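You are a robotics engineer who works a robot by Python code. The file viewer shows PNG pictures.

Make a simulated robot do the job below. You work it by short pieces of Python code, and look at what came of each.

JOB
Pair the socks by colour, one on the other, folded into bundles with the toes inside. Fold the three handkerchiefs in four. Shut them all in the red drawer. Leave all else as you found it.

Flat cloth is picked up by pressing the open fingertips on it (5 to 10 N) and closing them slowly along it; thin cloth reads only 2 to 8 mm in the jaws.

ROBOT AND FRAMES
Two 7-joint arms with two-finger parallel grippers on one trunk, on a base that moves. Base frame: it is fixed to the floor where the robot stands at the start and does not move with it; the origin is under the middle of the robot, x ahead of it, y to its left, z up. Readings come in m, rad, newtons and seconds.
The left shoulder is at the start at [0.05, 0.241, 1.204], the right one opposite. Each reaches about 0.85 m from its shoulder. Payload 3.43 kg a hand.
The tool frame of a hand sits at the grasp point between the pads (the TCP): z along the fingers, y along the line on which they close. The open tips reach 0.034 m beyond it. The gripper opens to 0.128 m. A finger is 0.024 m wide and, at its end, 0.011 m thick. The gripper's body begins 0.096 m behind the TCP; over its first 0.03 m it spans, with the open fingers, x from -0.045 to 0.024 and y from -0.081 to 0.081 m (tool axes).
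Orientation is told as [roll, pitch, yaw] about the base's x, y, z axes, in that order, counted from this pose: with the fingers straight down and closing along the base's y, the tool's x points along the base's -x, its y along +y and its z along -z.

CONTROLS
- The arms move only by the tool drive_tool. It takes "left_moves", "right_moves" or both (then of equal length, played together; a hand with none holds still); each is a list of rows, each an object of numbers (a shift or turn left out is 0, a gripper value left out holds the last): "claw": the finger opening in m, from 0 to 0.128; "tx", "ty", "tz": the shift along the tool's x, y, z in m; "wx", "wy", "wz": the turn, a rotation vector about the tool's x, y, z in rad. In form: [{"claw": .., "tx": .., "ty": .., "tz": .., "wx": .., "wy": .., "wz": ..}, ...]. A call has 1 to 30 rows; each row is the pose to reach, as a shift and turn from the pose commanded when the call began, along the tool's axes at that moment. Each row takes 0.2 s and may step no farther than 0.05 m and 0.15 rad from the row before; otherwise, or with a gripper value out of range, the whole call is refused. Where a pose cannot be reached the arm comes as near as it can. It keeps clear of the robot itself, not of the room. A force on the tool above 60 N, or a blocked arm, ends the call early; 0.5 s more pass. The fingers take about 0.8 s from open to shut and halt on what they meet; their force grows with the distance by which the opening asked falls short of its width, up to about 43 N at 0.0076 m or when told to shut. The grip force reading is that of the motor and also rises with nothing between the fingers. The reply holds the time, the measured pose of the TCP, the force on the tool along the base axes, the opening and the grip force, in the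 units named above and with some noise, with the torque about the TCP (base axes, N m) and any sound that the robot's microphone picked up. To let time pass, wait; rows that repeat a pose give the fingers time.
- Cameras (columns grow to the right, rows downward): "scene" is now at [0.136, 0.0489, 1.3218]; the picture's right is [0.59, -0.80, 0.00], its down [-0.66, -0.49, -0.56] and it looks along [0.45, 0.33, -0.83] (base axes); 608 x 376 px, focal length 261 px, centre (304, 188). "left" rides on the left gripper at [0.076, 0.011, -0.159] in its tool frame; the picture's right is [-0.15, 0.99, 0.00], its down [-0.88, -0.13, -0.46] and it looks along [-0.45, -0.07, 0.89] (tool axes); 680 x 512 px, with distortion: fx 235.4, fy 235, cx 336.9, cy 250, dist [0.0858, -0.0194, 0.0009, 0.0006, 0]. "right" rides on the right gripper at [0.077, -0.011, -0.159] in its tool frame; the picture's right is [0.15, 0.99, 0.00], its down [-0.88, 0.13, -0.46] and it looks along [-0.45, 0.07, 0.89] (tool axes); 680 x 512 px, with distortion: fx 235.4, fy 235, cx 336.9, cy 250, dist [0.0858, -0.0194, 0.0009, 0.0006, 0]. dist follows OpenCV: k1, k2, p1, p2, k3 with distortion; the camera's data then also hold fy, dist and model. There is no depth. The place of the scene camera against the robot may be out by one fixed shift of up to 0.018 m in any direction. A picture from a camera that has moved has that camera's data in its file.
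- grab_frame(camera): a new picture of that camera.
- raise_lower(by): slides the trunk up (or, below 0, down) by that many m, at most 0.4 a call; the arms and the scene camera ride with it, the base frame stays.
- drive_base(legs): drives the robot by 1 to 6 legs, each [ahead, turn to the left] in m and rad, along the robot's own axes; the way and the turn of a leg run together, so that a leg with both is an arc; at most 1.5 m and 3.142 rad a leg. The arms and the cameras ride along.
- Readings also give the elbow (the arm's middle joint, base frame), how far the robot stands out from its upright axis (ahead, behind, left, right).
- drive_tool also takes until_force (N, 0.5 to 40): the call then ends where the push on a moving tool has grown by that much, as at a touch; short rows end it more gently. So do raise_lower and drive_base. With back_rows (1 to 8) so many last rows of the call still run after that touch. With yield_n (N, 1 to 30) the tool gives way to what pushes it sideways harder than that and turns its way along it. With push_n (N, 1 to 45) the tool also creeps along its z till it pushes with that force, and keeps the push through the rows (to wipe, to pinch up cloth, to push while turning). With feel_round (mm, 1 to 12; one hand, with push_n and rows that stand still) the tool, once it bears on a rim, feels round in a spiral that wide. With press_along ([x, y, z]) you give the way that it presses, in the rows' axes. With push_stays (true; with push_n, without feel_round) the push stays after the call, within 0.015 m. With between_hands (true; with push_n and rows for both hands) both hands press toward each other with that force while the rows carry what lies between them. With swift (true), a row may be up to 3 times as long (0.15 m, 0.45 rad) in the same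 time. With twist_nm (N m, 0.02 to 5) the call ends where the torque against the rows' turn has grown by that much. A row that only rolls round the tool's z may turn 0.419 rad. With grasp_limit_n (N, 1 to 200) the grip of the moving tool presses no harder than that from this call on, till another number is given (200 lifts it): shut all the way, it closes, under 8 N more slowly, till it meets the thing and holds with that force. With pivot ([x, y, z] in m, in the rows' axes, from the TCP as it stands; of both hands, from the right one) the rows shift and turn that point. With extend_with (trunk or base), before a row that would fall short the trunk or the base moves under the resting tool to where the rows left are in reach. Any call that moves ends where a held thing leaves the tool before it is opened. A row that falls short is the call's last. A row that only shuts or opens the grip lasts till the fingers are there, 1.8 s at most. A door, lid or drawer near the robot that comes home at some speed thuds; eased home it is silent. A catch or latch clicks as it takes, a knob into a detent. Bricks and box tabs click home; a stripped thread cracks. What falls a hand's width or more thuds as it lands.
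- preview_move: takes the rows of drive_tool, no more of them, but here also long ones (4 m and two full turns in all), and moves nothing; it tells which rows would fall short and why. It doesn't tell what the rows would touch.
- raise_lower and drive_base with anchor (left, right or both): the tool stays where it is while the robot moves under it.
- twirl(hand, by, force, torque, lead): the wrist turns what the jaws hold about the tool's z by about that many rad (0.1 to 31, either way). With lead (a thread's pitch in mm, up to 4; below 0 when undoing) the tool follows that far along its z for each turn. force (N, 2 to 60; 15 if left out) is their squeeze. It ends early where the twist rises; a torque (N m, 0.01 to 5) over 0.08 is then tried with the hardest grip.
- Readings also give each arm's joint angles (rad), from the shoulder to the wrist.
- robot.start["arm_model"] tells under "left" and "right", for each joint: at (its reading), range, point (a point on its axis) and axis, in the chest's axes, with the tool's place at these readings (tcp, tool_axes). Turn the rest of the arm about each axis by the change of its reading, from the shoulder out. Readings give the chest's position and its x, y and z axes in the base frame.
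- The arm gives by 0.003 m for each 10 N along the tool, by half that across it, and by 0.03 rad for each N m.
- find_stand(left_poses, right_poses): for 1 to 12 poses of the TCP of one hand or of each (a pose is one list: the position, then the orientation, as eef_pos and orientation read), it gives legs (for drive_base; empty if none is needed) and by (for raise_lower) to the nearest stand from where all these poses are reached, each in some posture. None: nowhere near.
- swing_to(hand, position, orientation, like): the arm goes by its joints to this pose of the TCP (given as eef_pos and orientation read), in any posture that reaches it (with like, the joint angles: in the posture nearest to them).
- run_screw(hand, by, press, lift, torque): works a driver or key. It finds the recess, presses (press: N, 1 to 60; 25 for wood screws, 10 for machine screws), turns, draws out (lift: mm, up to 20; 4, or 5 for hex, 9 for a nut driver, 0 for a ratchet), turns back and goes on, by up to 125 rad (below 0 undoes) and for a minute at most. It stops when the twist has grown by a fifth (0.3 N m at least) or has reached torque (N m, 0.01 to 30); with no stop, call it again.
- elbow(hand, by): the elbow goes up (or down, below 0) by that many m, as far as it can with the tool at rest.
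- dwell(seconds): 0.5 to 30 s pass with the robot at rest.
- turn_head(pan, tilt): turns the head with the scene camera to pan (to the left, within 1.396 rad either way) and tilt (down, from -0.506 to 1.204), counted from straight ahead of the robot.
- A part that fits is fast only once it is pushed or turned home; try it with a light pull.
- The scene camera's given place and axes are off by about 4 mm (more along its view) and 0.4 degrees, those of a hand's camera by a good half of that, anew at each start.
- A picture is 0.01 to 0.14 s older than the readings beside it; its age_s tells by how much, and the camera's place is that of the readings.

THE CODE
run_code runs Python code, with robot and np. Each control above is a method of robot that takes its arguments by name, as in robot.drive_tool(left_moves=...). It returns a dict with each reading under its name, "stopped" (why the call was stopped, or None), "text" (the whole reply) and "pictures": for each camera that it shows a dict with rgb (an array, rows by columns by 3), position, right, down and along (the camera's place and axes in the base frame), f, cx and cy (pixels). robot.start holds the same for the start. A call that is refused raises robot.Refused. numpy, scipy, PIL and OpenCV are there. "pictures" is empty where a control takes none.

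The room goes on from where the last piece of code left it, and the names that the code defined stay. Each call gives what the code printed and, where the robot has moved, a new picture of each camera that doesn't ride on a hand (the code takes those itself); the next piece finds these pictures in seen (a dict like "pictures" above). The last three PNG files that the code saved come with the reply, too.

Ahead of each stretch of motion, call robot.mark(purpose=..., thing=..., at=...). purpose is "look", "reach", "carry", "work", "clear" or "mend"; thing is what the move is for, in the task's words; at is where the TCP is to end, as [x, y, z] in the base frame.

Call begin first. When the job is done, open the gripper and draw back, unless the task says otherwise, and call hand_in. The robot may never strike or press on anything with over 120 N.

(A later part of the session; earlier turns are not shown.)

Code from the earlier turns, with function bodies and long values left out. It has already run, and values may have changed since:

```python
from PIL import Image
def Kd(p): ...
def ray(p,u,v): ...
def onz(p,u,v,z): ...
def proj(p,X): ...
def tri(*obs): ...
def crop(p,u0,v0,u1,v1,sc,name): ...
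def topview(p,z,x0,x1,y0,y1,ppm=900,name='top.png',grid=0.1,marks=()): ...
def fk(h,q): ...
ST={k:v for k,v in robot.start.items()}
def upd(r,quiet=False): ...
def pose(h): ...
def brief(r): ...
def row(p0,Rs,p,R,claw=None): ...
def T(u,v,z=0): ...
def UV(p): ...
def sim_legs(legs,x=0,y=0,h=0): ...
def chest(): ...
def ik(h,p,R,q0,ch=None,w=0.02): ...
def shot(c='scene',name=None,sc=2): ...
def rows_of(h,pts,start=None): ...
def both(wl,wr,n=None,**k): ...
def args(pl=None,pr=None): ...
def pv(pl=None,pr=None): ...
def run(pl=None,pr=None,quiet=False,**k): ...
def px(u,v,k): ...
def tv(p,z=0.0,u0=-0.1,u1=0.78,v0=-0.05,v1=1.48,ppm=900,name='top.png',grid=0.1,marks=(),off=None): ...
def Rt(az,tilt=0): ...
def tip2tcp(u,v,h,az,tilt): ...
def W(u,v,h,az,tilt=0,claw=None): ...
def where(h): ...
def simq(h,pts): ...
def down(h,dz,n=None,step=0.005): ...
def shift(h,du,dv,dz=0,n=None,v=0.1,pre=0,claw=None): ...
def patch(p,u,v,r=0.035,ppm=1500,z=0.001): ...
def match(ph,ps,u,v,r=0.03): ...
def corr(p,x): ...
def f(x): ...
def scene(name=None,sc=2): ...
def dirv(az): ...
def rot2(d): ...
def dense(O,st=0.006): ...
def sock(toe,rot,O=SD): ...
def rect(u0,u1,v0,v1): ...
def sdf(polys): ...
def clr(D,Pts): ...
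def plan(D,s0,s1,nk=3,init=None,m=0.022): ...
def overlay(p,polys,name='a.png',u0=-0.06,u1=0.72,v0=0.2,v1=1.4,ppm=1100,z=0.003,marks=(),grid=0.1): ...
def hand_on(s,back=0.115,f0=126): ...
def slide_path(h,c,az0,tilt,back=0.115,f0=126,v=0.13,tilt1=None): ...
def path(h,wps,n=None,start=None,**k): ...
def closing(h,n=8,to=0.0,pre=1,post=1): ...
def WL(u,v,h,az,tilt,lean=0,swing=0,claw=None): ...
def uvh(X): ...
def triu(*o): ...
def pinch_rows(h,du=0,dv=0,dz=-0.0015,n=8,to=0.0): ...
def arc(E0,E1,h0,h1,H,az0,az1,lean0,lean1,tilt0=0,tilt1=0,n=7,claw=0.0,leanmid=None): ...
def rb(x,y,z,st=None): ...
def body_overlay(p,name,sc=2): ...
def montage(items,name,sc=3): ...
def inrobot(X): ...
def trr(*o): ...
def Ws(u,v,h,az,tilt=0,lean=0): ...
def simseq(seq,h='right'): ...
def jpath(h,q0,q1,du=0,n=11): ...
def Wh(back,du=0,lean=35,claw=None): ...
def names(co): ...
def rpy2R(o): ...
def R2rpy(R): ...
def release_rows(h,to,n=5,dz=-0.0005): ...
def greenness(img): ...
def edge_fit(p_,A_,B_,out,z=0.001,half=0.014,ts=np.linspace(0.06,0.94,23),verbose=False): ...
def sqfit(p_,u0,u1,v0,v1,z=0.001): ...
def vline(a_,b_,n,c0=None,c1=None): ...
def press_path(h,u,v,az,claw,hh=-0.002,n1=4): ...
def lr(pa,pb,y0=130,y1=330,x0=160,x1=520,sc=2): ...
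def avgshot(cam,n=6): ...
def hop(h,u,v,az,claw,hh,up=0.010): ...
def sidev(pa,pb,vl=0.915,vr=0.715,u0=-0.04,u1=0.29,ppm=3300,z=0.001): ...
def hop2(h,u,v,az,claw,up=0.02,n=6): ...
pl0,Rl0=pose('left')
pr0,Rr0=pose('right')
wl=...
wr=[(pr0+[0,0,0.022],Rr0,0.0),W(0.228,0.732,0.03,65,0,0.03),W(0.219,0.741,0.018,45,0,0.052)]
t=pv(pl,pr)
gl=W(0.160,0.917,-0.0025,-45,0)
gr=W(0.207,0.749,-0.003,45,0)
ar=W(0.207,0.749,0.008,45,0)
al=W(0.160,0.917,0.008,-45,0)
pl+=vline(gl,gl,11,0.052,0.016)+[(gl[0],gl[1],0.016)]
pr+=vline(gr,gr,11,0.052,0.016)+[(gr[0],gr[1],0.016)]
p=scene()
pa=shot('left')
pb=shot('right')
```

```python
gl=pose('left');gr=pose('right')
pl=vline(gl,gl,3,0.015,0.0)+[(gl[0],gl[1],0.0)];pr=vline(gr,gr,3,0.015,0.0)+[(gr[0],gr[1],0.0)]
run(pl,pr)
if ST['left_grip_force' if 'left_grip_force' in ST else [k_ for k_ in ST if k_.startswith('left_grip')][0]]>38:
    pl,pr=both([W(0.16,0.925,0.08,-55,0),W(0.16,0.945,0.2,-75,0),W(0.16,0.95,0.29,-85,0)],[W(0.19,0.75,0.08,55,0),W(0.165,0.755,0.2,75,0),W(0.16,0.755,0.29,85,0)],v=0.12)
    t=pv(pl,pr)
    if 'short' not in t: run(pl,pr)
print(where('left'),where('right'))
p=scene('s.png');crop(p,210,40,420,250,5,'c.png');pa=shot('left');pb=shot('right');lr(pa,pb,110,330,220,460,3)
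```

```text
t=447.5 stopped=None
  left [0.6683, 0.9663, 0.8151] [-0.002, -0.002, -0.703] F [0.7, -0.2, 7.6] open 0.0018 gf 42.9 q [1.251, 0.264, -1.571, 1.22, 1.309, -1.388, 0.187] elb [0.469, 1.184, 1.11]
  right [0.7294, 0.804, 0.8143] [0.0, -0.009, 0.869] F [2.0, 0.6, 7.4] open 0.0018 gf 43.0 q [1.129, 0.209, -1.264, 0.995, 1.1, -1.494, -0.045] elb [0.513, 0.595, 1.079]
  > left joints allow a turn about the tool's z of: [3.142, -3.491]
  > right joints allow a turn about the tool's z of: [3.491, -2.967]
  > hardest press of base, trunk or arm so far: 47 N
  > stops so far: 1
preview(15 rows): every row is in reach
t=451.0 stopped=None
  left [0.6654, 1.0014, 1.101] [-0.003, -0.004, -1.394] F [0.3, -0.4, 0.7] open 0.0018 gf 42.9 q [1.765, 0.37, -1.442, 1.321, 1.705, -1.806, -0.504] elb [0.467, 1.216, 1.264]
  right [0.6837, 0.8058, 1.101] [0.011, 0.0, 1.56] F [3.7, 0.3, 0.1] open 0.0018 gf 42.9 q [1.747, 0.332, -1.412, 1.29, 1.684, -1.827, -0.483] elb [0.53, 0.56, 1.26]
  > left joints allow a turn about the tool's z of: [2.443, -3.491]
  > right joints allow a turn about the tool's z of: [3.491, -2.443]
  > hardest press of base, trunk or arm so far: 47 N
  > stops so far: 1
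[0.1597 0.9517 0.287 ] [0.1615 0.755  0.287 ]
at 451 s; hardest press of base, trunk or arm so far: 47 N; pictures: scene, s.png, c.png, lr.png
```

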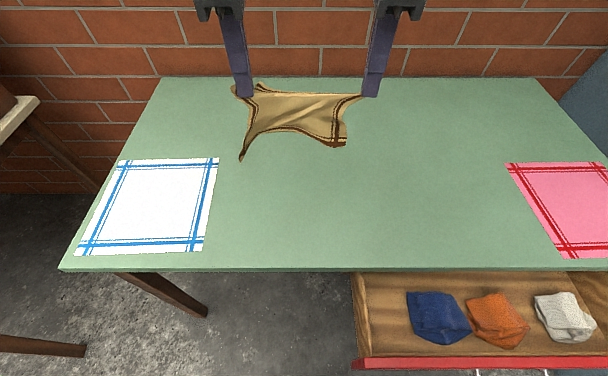

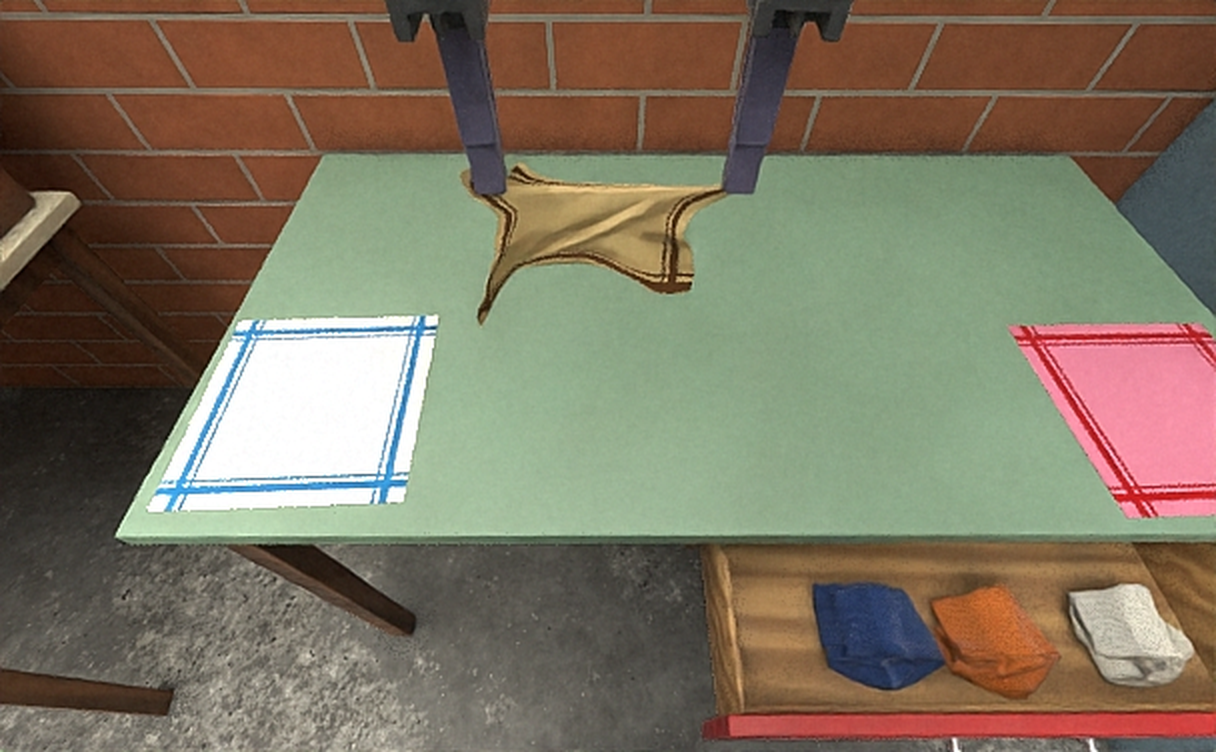

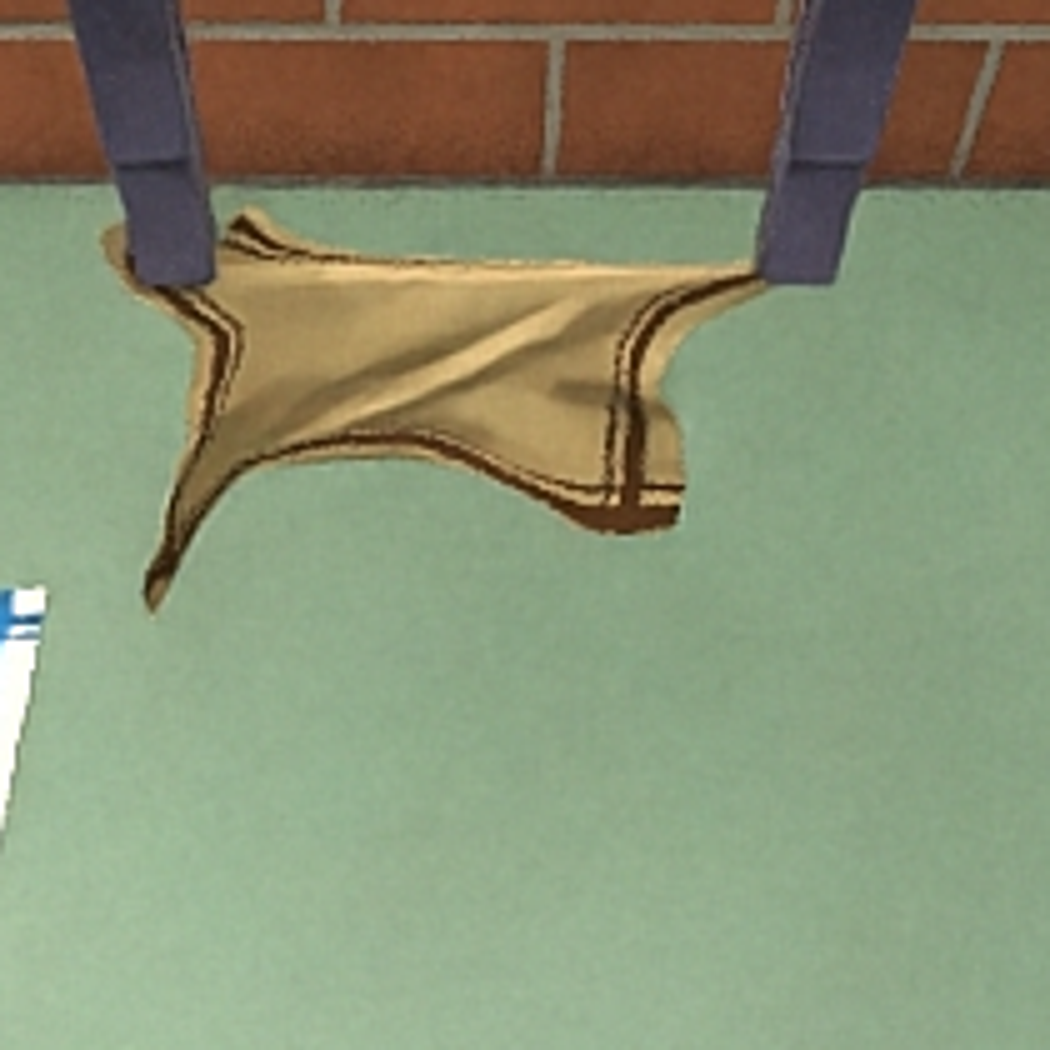

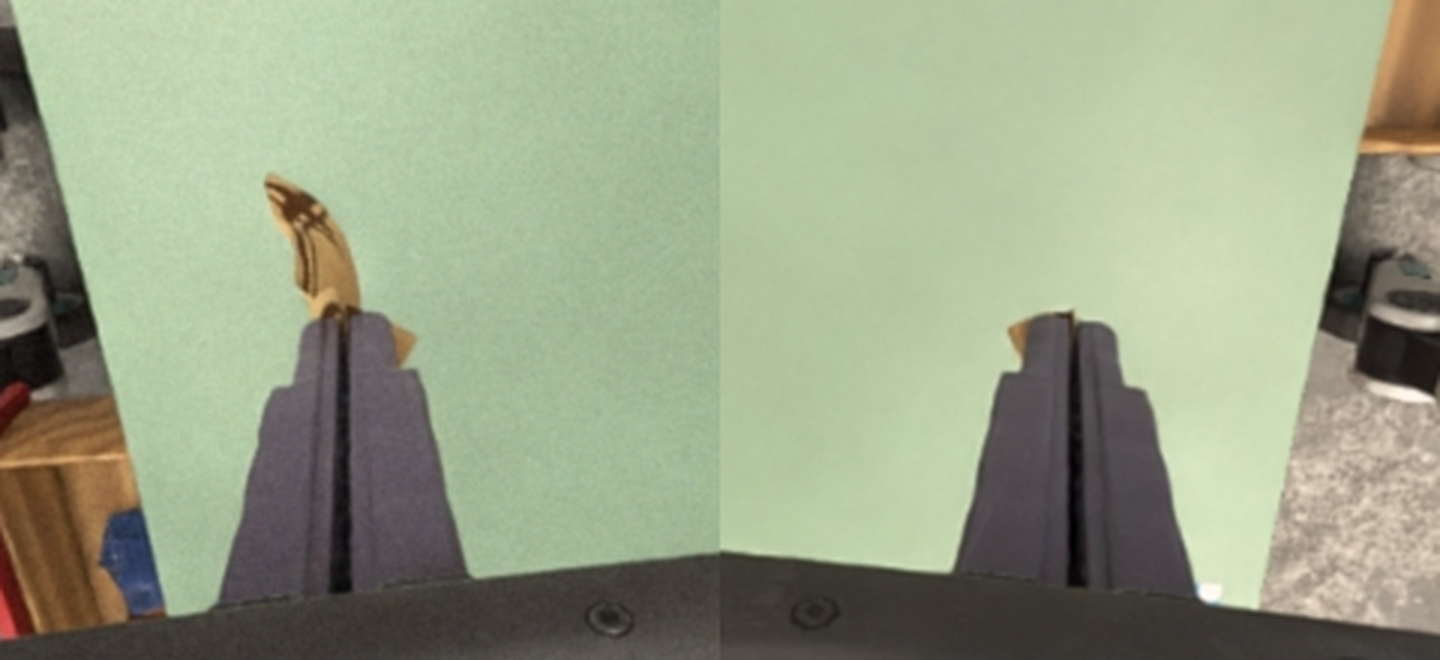

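```python
wl=[W(0.07,0.945,0.19,-72,0),W(0.10,0.945,0.085,-58,0),W(0.16,0.945,0.012,-45,0)]
wr=[W(0.07,0.75,0.19,72,0),W(0.10,0.75,0.085,58,0),W(0.16,0.752,0.012,45,0)]
pl,pr=both(wl,wr,v=0.13)
t=pv(pl,pr)
if 'short' not in t:
    run(pl,pr,quiet=True)
    gl=W(0.162,0.945,-0.002,-45,0);gr=W(0.162,0.752,-0.0026,45,0)
    gl2=W(0.162+0.016,0.945+0.016,-0.002,-45,0);gr2=W(0.162+0.016,0.752-0.016,-0.0026,45,0)
    pl=vline(pose('left'),gl,4)+[gl]+vline(gl,gl2,8,0.0,0.046)+[(gl2[0],gl2[1],0.046)]
    pr=vline(pose('right'),gr,4)+[gr]+vline(gr,gr2,8,0.0,0.046)+[(gr2[0],gr2[1],0.046)]
    pl+=[(gl2[0]+[0,0,z_],gl2[1],0.046) for z_ in(0.008,0.02,0.03)];pr+=[(gr2[0]+[0,0,z_],gr2[1],0.046) for z_ in(0.008,0.02,0.03)]
    run(pl,pr,quiet=True)
print(where('left'),where('right'))
p=scene();crop(p,210,110,400,280,5,'c.png');pa=shot('left');pb=shot('right')
sidev(pa,pb,vl=0.93,vr=0.765,u0=-0.02,u1=0.25,ppm=3800,z=0.002)
```

```text
preview(15 rows): every row is in reach
[0.1775 0.9615 0.0285] [0.1778 0.7351 0.0278]
at 459 s; hardest press of base, trunk or arm so far: 47 N; pictures: scene, c.png, ab.png
```

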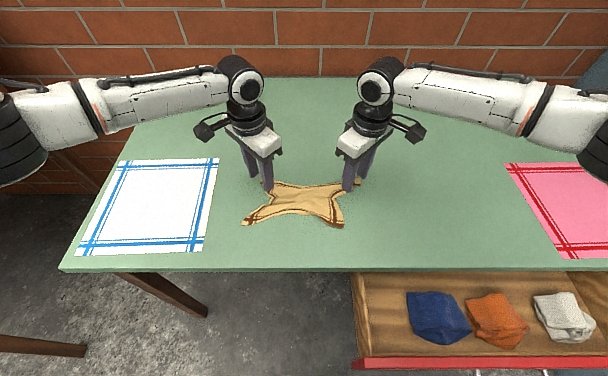

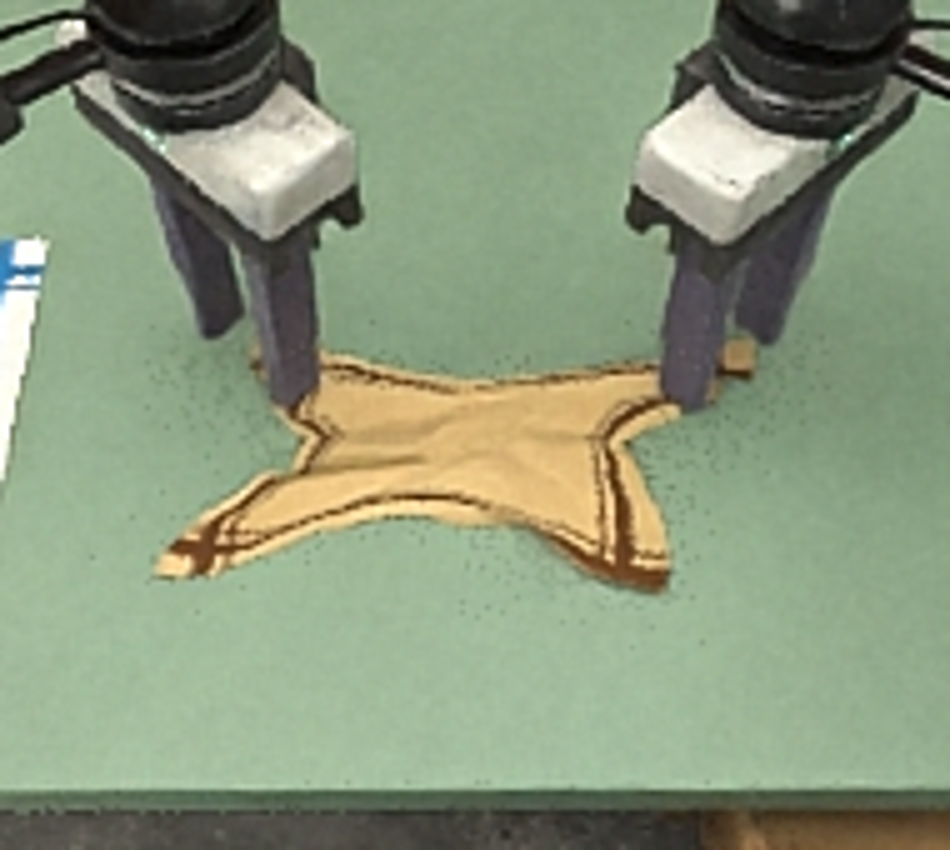

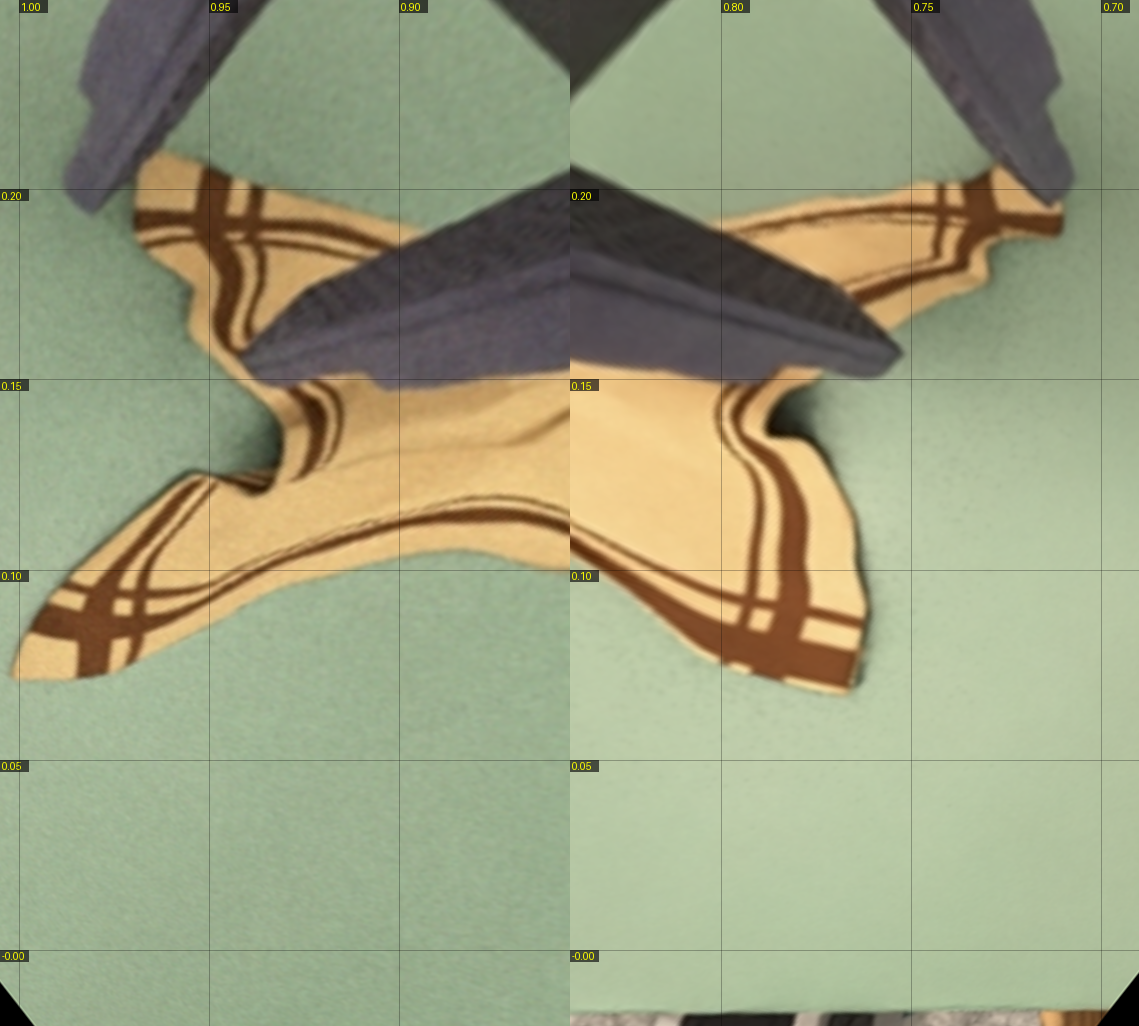

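```python
def two(h,N_,F_,hh):
    N_=np.array(N_);F_=np.array(F_);d_=F_-N_;c_=(N_+F_)/2;az=np.degrees(np.arctan2(d_[1],d_[0]))+(-90 if h=='left' else 90)
    return W(c_[0],c_[1],hh,az,0,float(np.clip(np.linalg.norm(d_)-0.011,0,0.128)))
NL_,WL_,NR_,WR_=(0.083,0.986),(0.141,0.926),(0.079,0.777),(0.140,0.790)
pl,pr=both([W(0.145,0.96,0.035,-90,0,0.06),two('left',NL_,WL_,0.018)],[W(0.145,0.76,0.035,75,0,0.05),two('right',NR_,WR_,0.018)],w=0.66)
t=pv(pl,pr)
if 'short' not in t: run(pl,pr,quiet=True)
print(where('left'),where('right'))
p=scene();crop(p,210,110,400,280,5,'c.png');pa=shot('left');pb=shot('right')
sidev(pa,pb,vl=0.94,vr=0.775,u0=0.04,u1=0.23,ppm=5000,z=0.002)
```

```text
preview(15 rows): every row is in reach
[0.1119 0.9558 0.0176] [0.1091 0.784  0.0182]
at 462 s; hardest press of base, trunk or arm so far: 47 N; pictures: scene, c.png, ab.png
```

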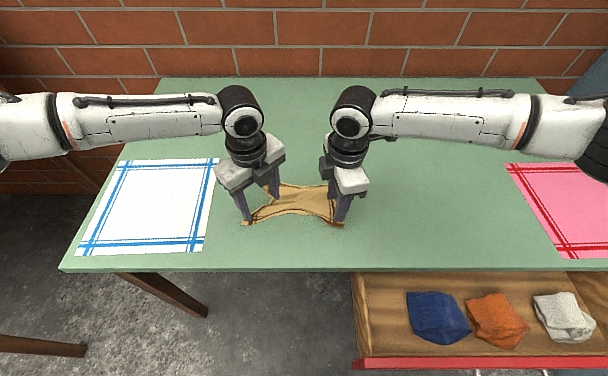

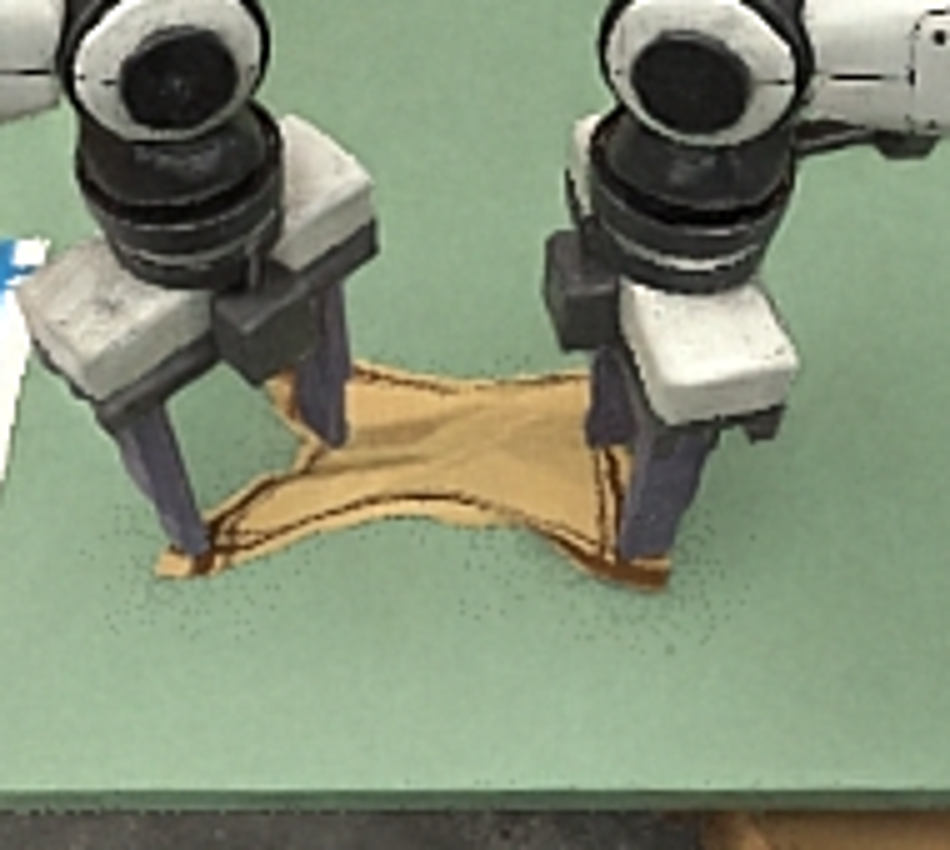

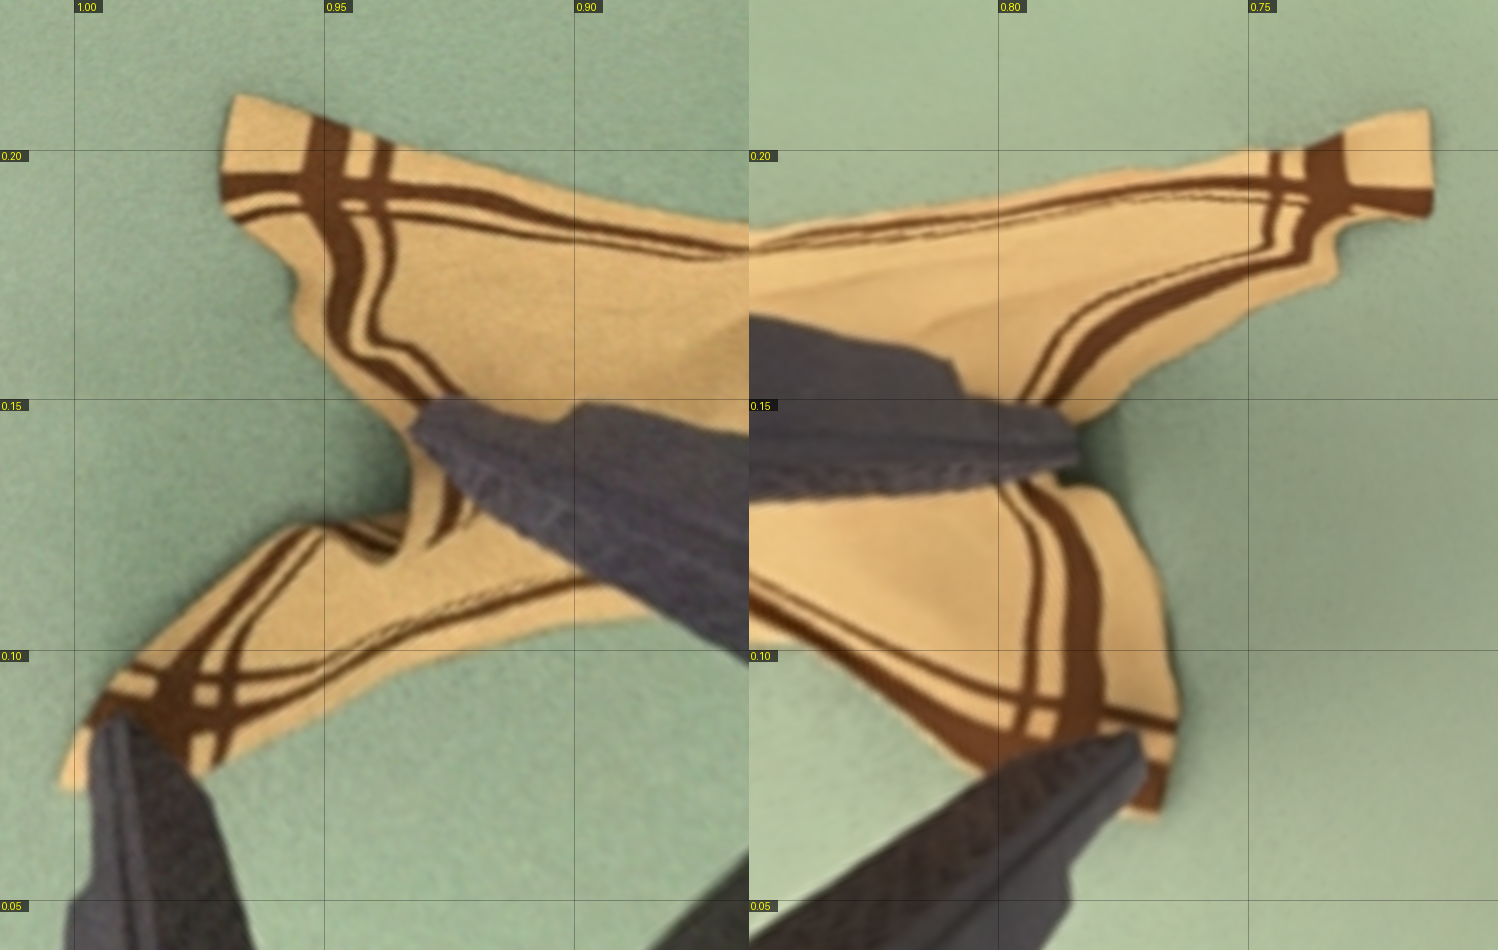

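```python
def stretch(L0,L1,R0_,R1,hl=-0.006,hr=-0.0068,n=16,npress=5):
    out=[]
    for h,a_,b_,hh in(('left',L0,L1,hl),('right',R0_,R1,hr)):
        a_=np.array(a_);b_=np.array(b_);g=two(h,a_[0],a_[1],hh)
        pts=vline(pose(h),g,npress,g[2],g[2])+[g]
        for i in range(1,n+1):
            s_=i/n;x_=a_+(b_-a_)*s_;pts.append(two(h,x_[0],x_[1],hh))
        out.append(pts+pts[-1:]*2)
    return out
pl,pr=stretch([NL_,WL_],[(0.014,0.968),(0.128,0.962)],[NR_,WR_],[(0.028,0.733),(0.128,0.738)])
t=pv(pl,pr)
if 'short' not in t: run(pl,pr)
print(where('left'),where('right'))
p=scene();crop(p,210,110,400,280,5,'c.png');pa=shot('left');pb=shot('right')
sidev(pa,pb,vl=0.93,vr=0.77,u0=-0.02,u1=0.25,ppm=3800,z=0.002)
```

```text
preview(24 rows): every row is in reach
t=467.1 stopped=None
  left [0.5778, 1.0063, 0.8149] [-0.002, -0.007, -1.543] F [2.8, -1.8, 12.4] open 0.1033 gf 0.1 q [1.292, 0.539, -1.707, 1.707, 1.295, -1.326, -0.415] elb [0.437, 1.262, 1.127]
  right [0.6035, 0.7834, 0.8142] [0.002, -0.014, 1.7] F [3.1, 3.2, 15.7] open 0.0886 gf 0.1 q [1.321, 0.51, -1.744, 1.674, 1.323, -1.295, -0.396] elb [0.511, 0.507, 1.133]
  > left joints allow a turn about the tool's z of: [2.618, -3.491]
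  > right joints allow a turn about the tool's z of: [3.491, -2.618]
  > hardest press of base, trunk or arm so far: 47 N
  > stops so far: 1
[7.29e-02 9.64e-01 9.00e-04] [8.000e-02 7.384e-01 2.000e-04]
at 467 s; hardest press of base, trunk or arm so far: 47 N; pictures: scene, c.png, ab.png
```

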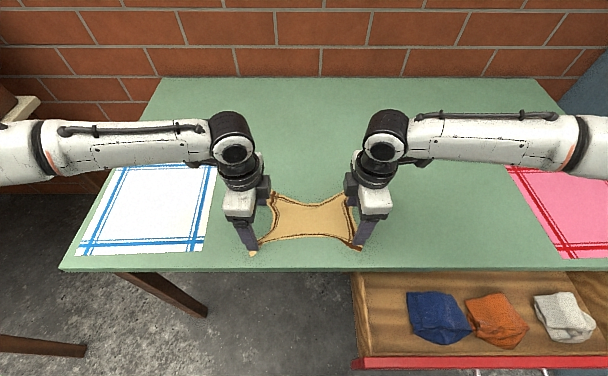

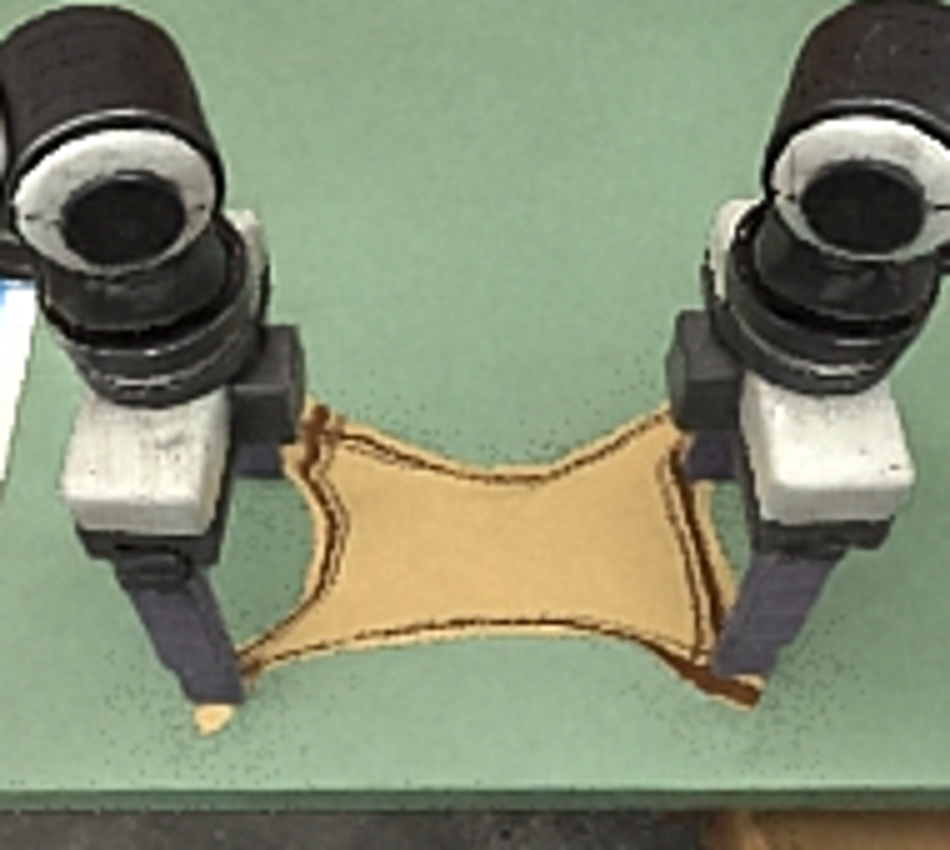

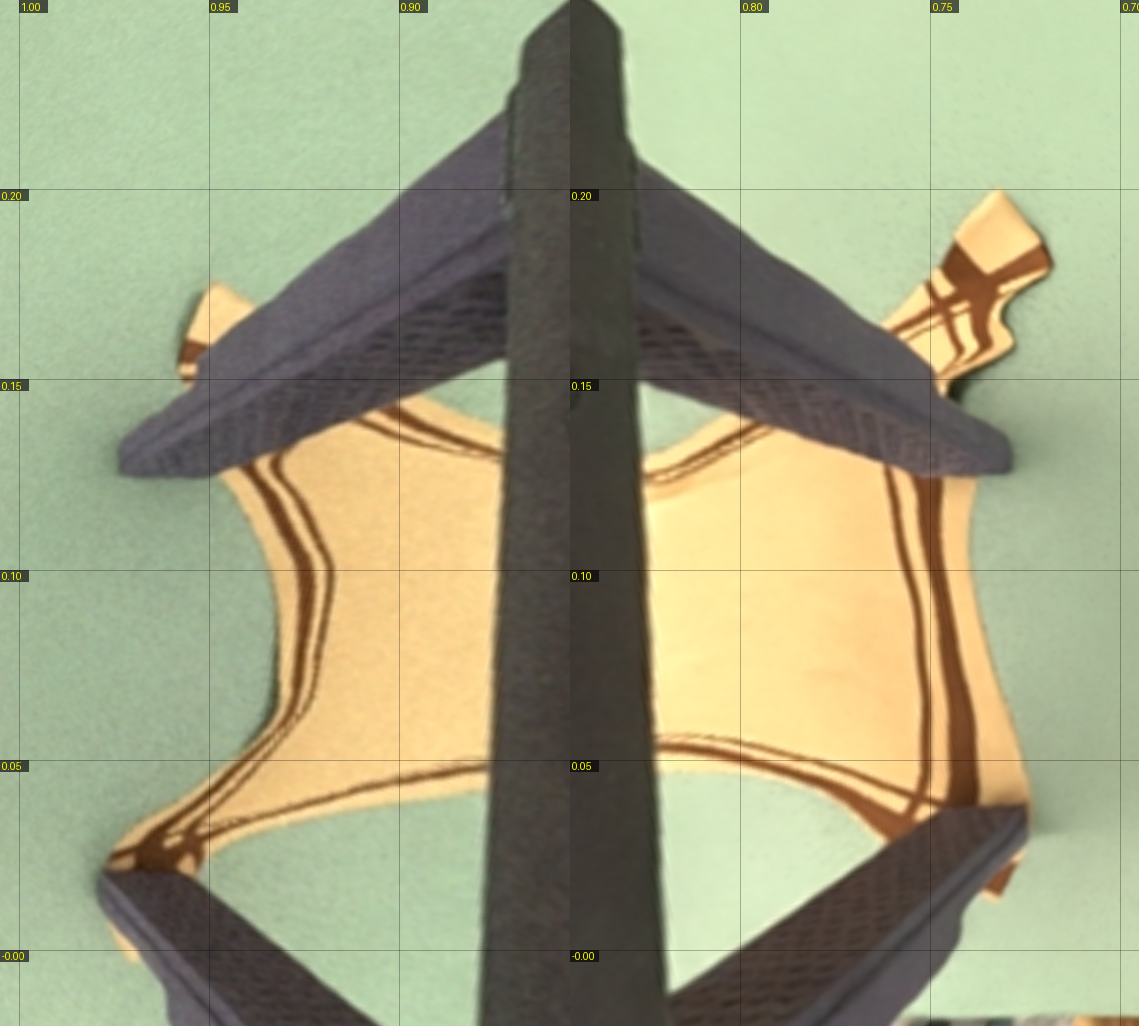

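```python
import time
def hop3(h,N_,F_,up=0.014,n=None):
    p_,R_=pose(h);c_=ST[h+'_opening'];return [(p_+[0,0,0.010],R_,c_),(p_+[0,0,up+0.008],R_,c_),two(h,N_,F_,up+0.006)]
NL_,WL_,NR_,WR_=(0.020,0.962),(0.100,0.917),(0.034,0.739),(0.112,0.756)
pl,pr=both(hop3('left',NL_,WL_),hop3('right',NR_,WR_),v=0.08,ease=False)
run(pl+pl[-1:],pr+pr[-1:],quiet=True)
print(where('left'),where('right'))
p=scene();crop(p,210,110,400,280,5,'c.png');pa=shot('left');pb=shot('right')
sidev(pa,pb,vl=0.93,vr=0.775,u0=-0.02,u1=0.22,ppm=4400,z=0.002)
```

```text
[0.0578 0.9399 0.0133] [0.071  0.744  0.0132]
at 469 s; hardest press of base, trunk or arm so far: 47 N; pictures: scene, c.png, ab.png
```

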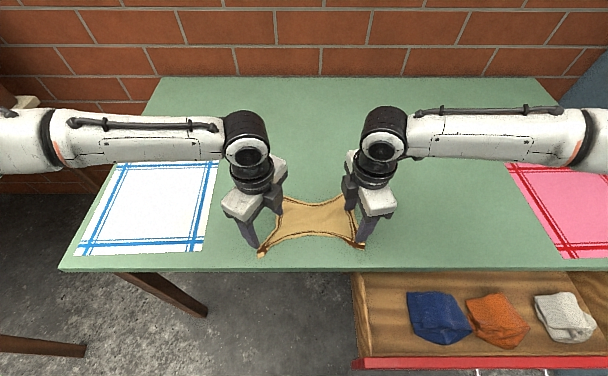

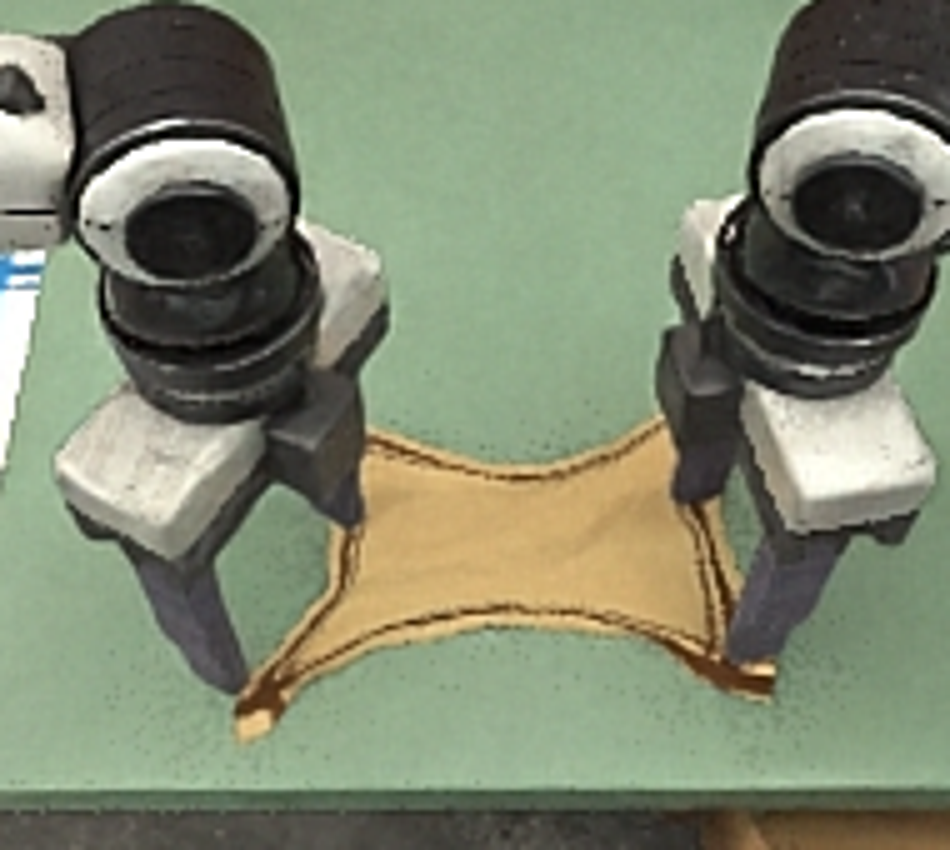

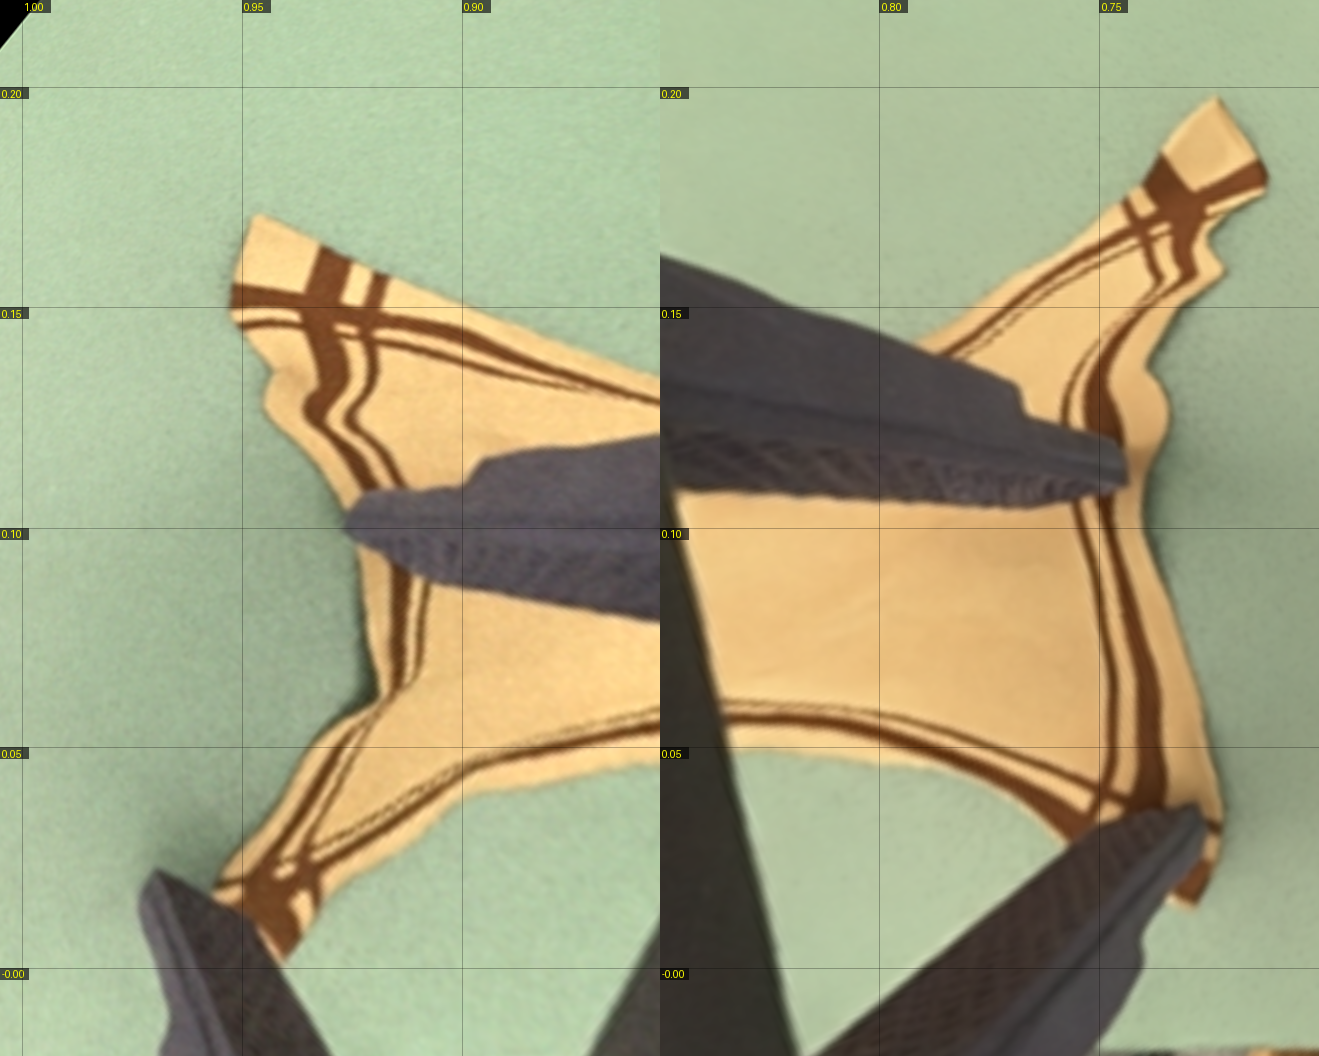

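```python
NL_,WL_,NR_,WR_=(0.012,0.943),(0.099,0.909),(0.031,0.736),(0.110,0.756)
al=two('left',NL_,WL_,0.008);ar=two('right',NR_,WR_,0.008)
pl,pr=both([al],[ar],n=3,ease=False);run(pl+pl[-1:],pr+pr[-1:],quiet=True)
pl,pr=stretch([NL_,WL_],[(0.012,0.966),(0.130,0.959)],[NR_,WR_],[(0.028,0.731),(0.134,0.739)],hl=-0.0085,hr=-0.008,n=22,npress=4)
t=pv(pl,pr)
if 'short' not in t: run(pl,pr)
print(where('left'),where('right'))
p=scene();crop(p,210,110,400,280,5,'c.png');pa=shot('left');pb=shot('right')
sidev(pa,pb,vl=0.93,vr=0.77,u0=-0.02,u1=0.25,ppm=3800,z=0.002)
```

```text
preview(29 rows): every row is in reach
t=475.6 stopped=None
  left [0.5761, 0.9998, 0.815] [-0.002, -0.014, -1.55] F [0.9, -7.7, 19.0] open 0.1073 gf 0.0 q [1.295, 0.529, -1.714, 1.705, 1.299, -1.316, -0.414] elb [0.439, 1.259, 1.127]
  right [0.6054, 0.7828, 0.8143] [0.0, -0.011, 1.731] F [-0.3, 4.7, 15.8] open 0.0958 gf 0.0 q [1.321, 0.504, -1.744, 1.662, 1.326, -1.295, -0.435] elb [0.512, 0.508, 1.133]
  > left joints allow a turn about the tool's z of: [2.618, -4.014]
  > right joints allow a turn about the tool's z of: [3.491, -2.618]
  > hardest press of base, trunk or arm so far: 47 N
  > stops so far: 1
[0.0707 0.9582 0.001 ] [8.200e-02 7.378e-01 3.000e-04]
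at 476 s; hardest press of base, trunk or arm so far: 47 N; pictures: scene, c.png, ab.png
```

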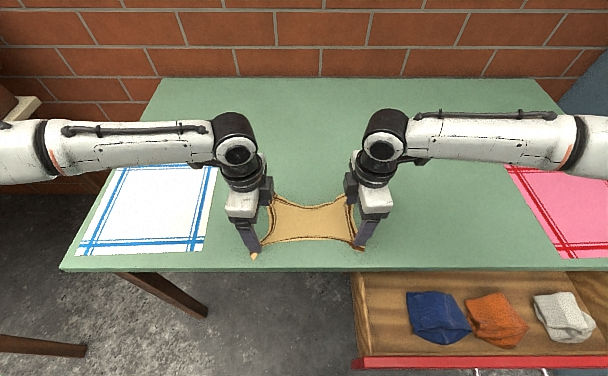

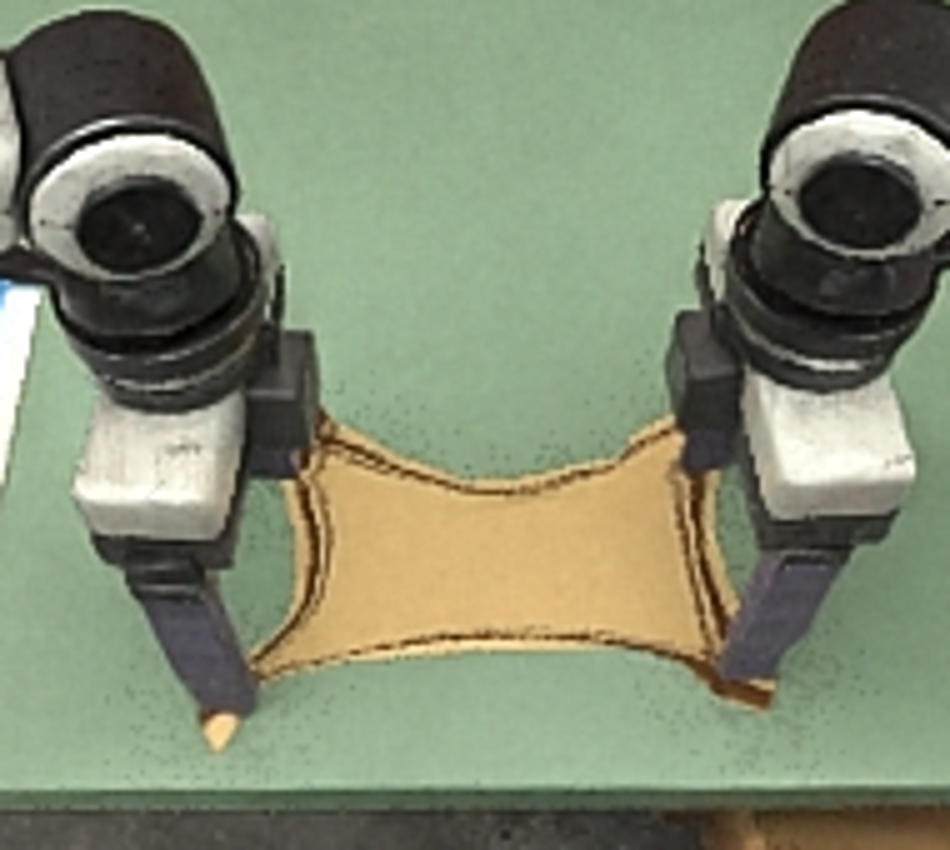

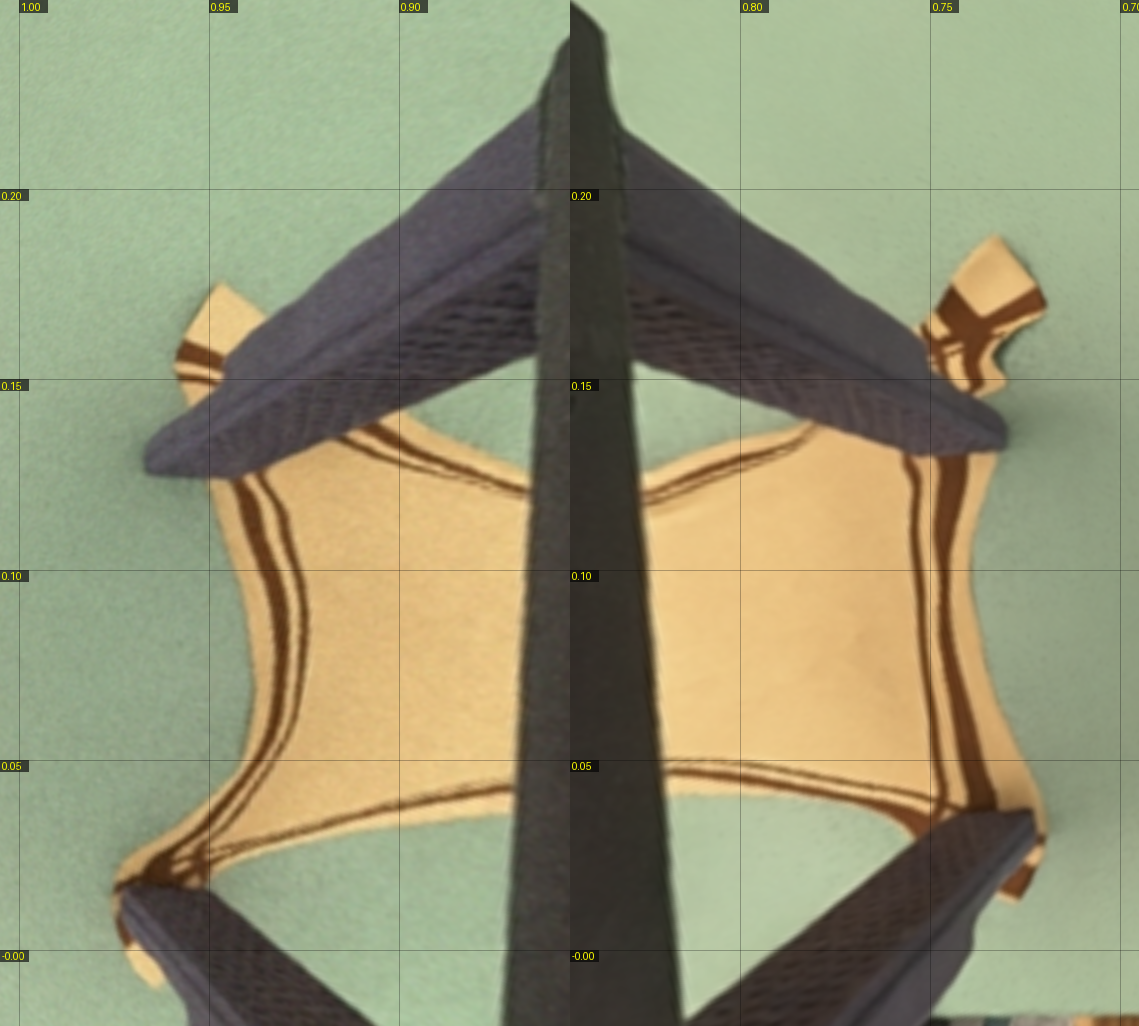

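```python
t0_=time.time()
qa=avgshot('left',2);qb=avgshot('right',2);qs=avgshot('scene',3)
upd(robot.dwell(seconds=15));print('wall',time.time()-t0_)
pa=avgshot('left',2);pb=avgshot('right',2);ps=avgshot('scene',3)
Image.fromarray(np.hstack([qs['rgb'][170:270,240:380],ps['rgb'][170:270,240:380]])).resize((1680,600),Image.LANCZOS).save('c.png')
sidev(pa,pb,vl=0.93,vr=0.77,u0=-0.02,u1=0.25,ppm=3800,z=0.002)
```

```text
t=490.9 stopped=None
  left [0.5762, 0.9999, 0.815] [-0.002, -0.014, -1.552] F [0.5, -7.7, 19.2] open 0.1073 gf 0.0 q [1.295, 0.527, -1.716, 1.705, 1.299, -1.316, -0.414] elb [0.439, 1.259, 1.127]
  right [0.6056, 0.7824, 0.8143] [0.0, -0.011, 1.731] F [0.2, 4.3, 15.8] open 0.0958 gf 0.0 q [1.321, 0.504, -1.744, 1.662, 1.326, -1.297, -0.435] elb [0.512, 0.508, 1.133]
  > hardest press of base, trunk or arm so far: 47 N
  > stops so far: 1
wall 24.768383264541626
at 491 s; hardest press of base, trunk or arm so far: 47 N; pictures: scene, c.png, ab.png
```

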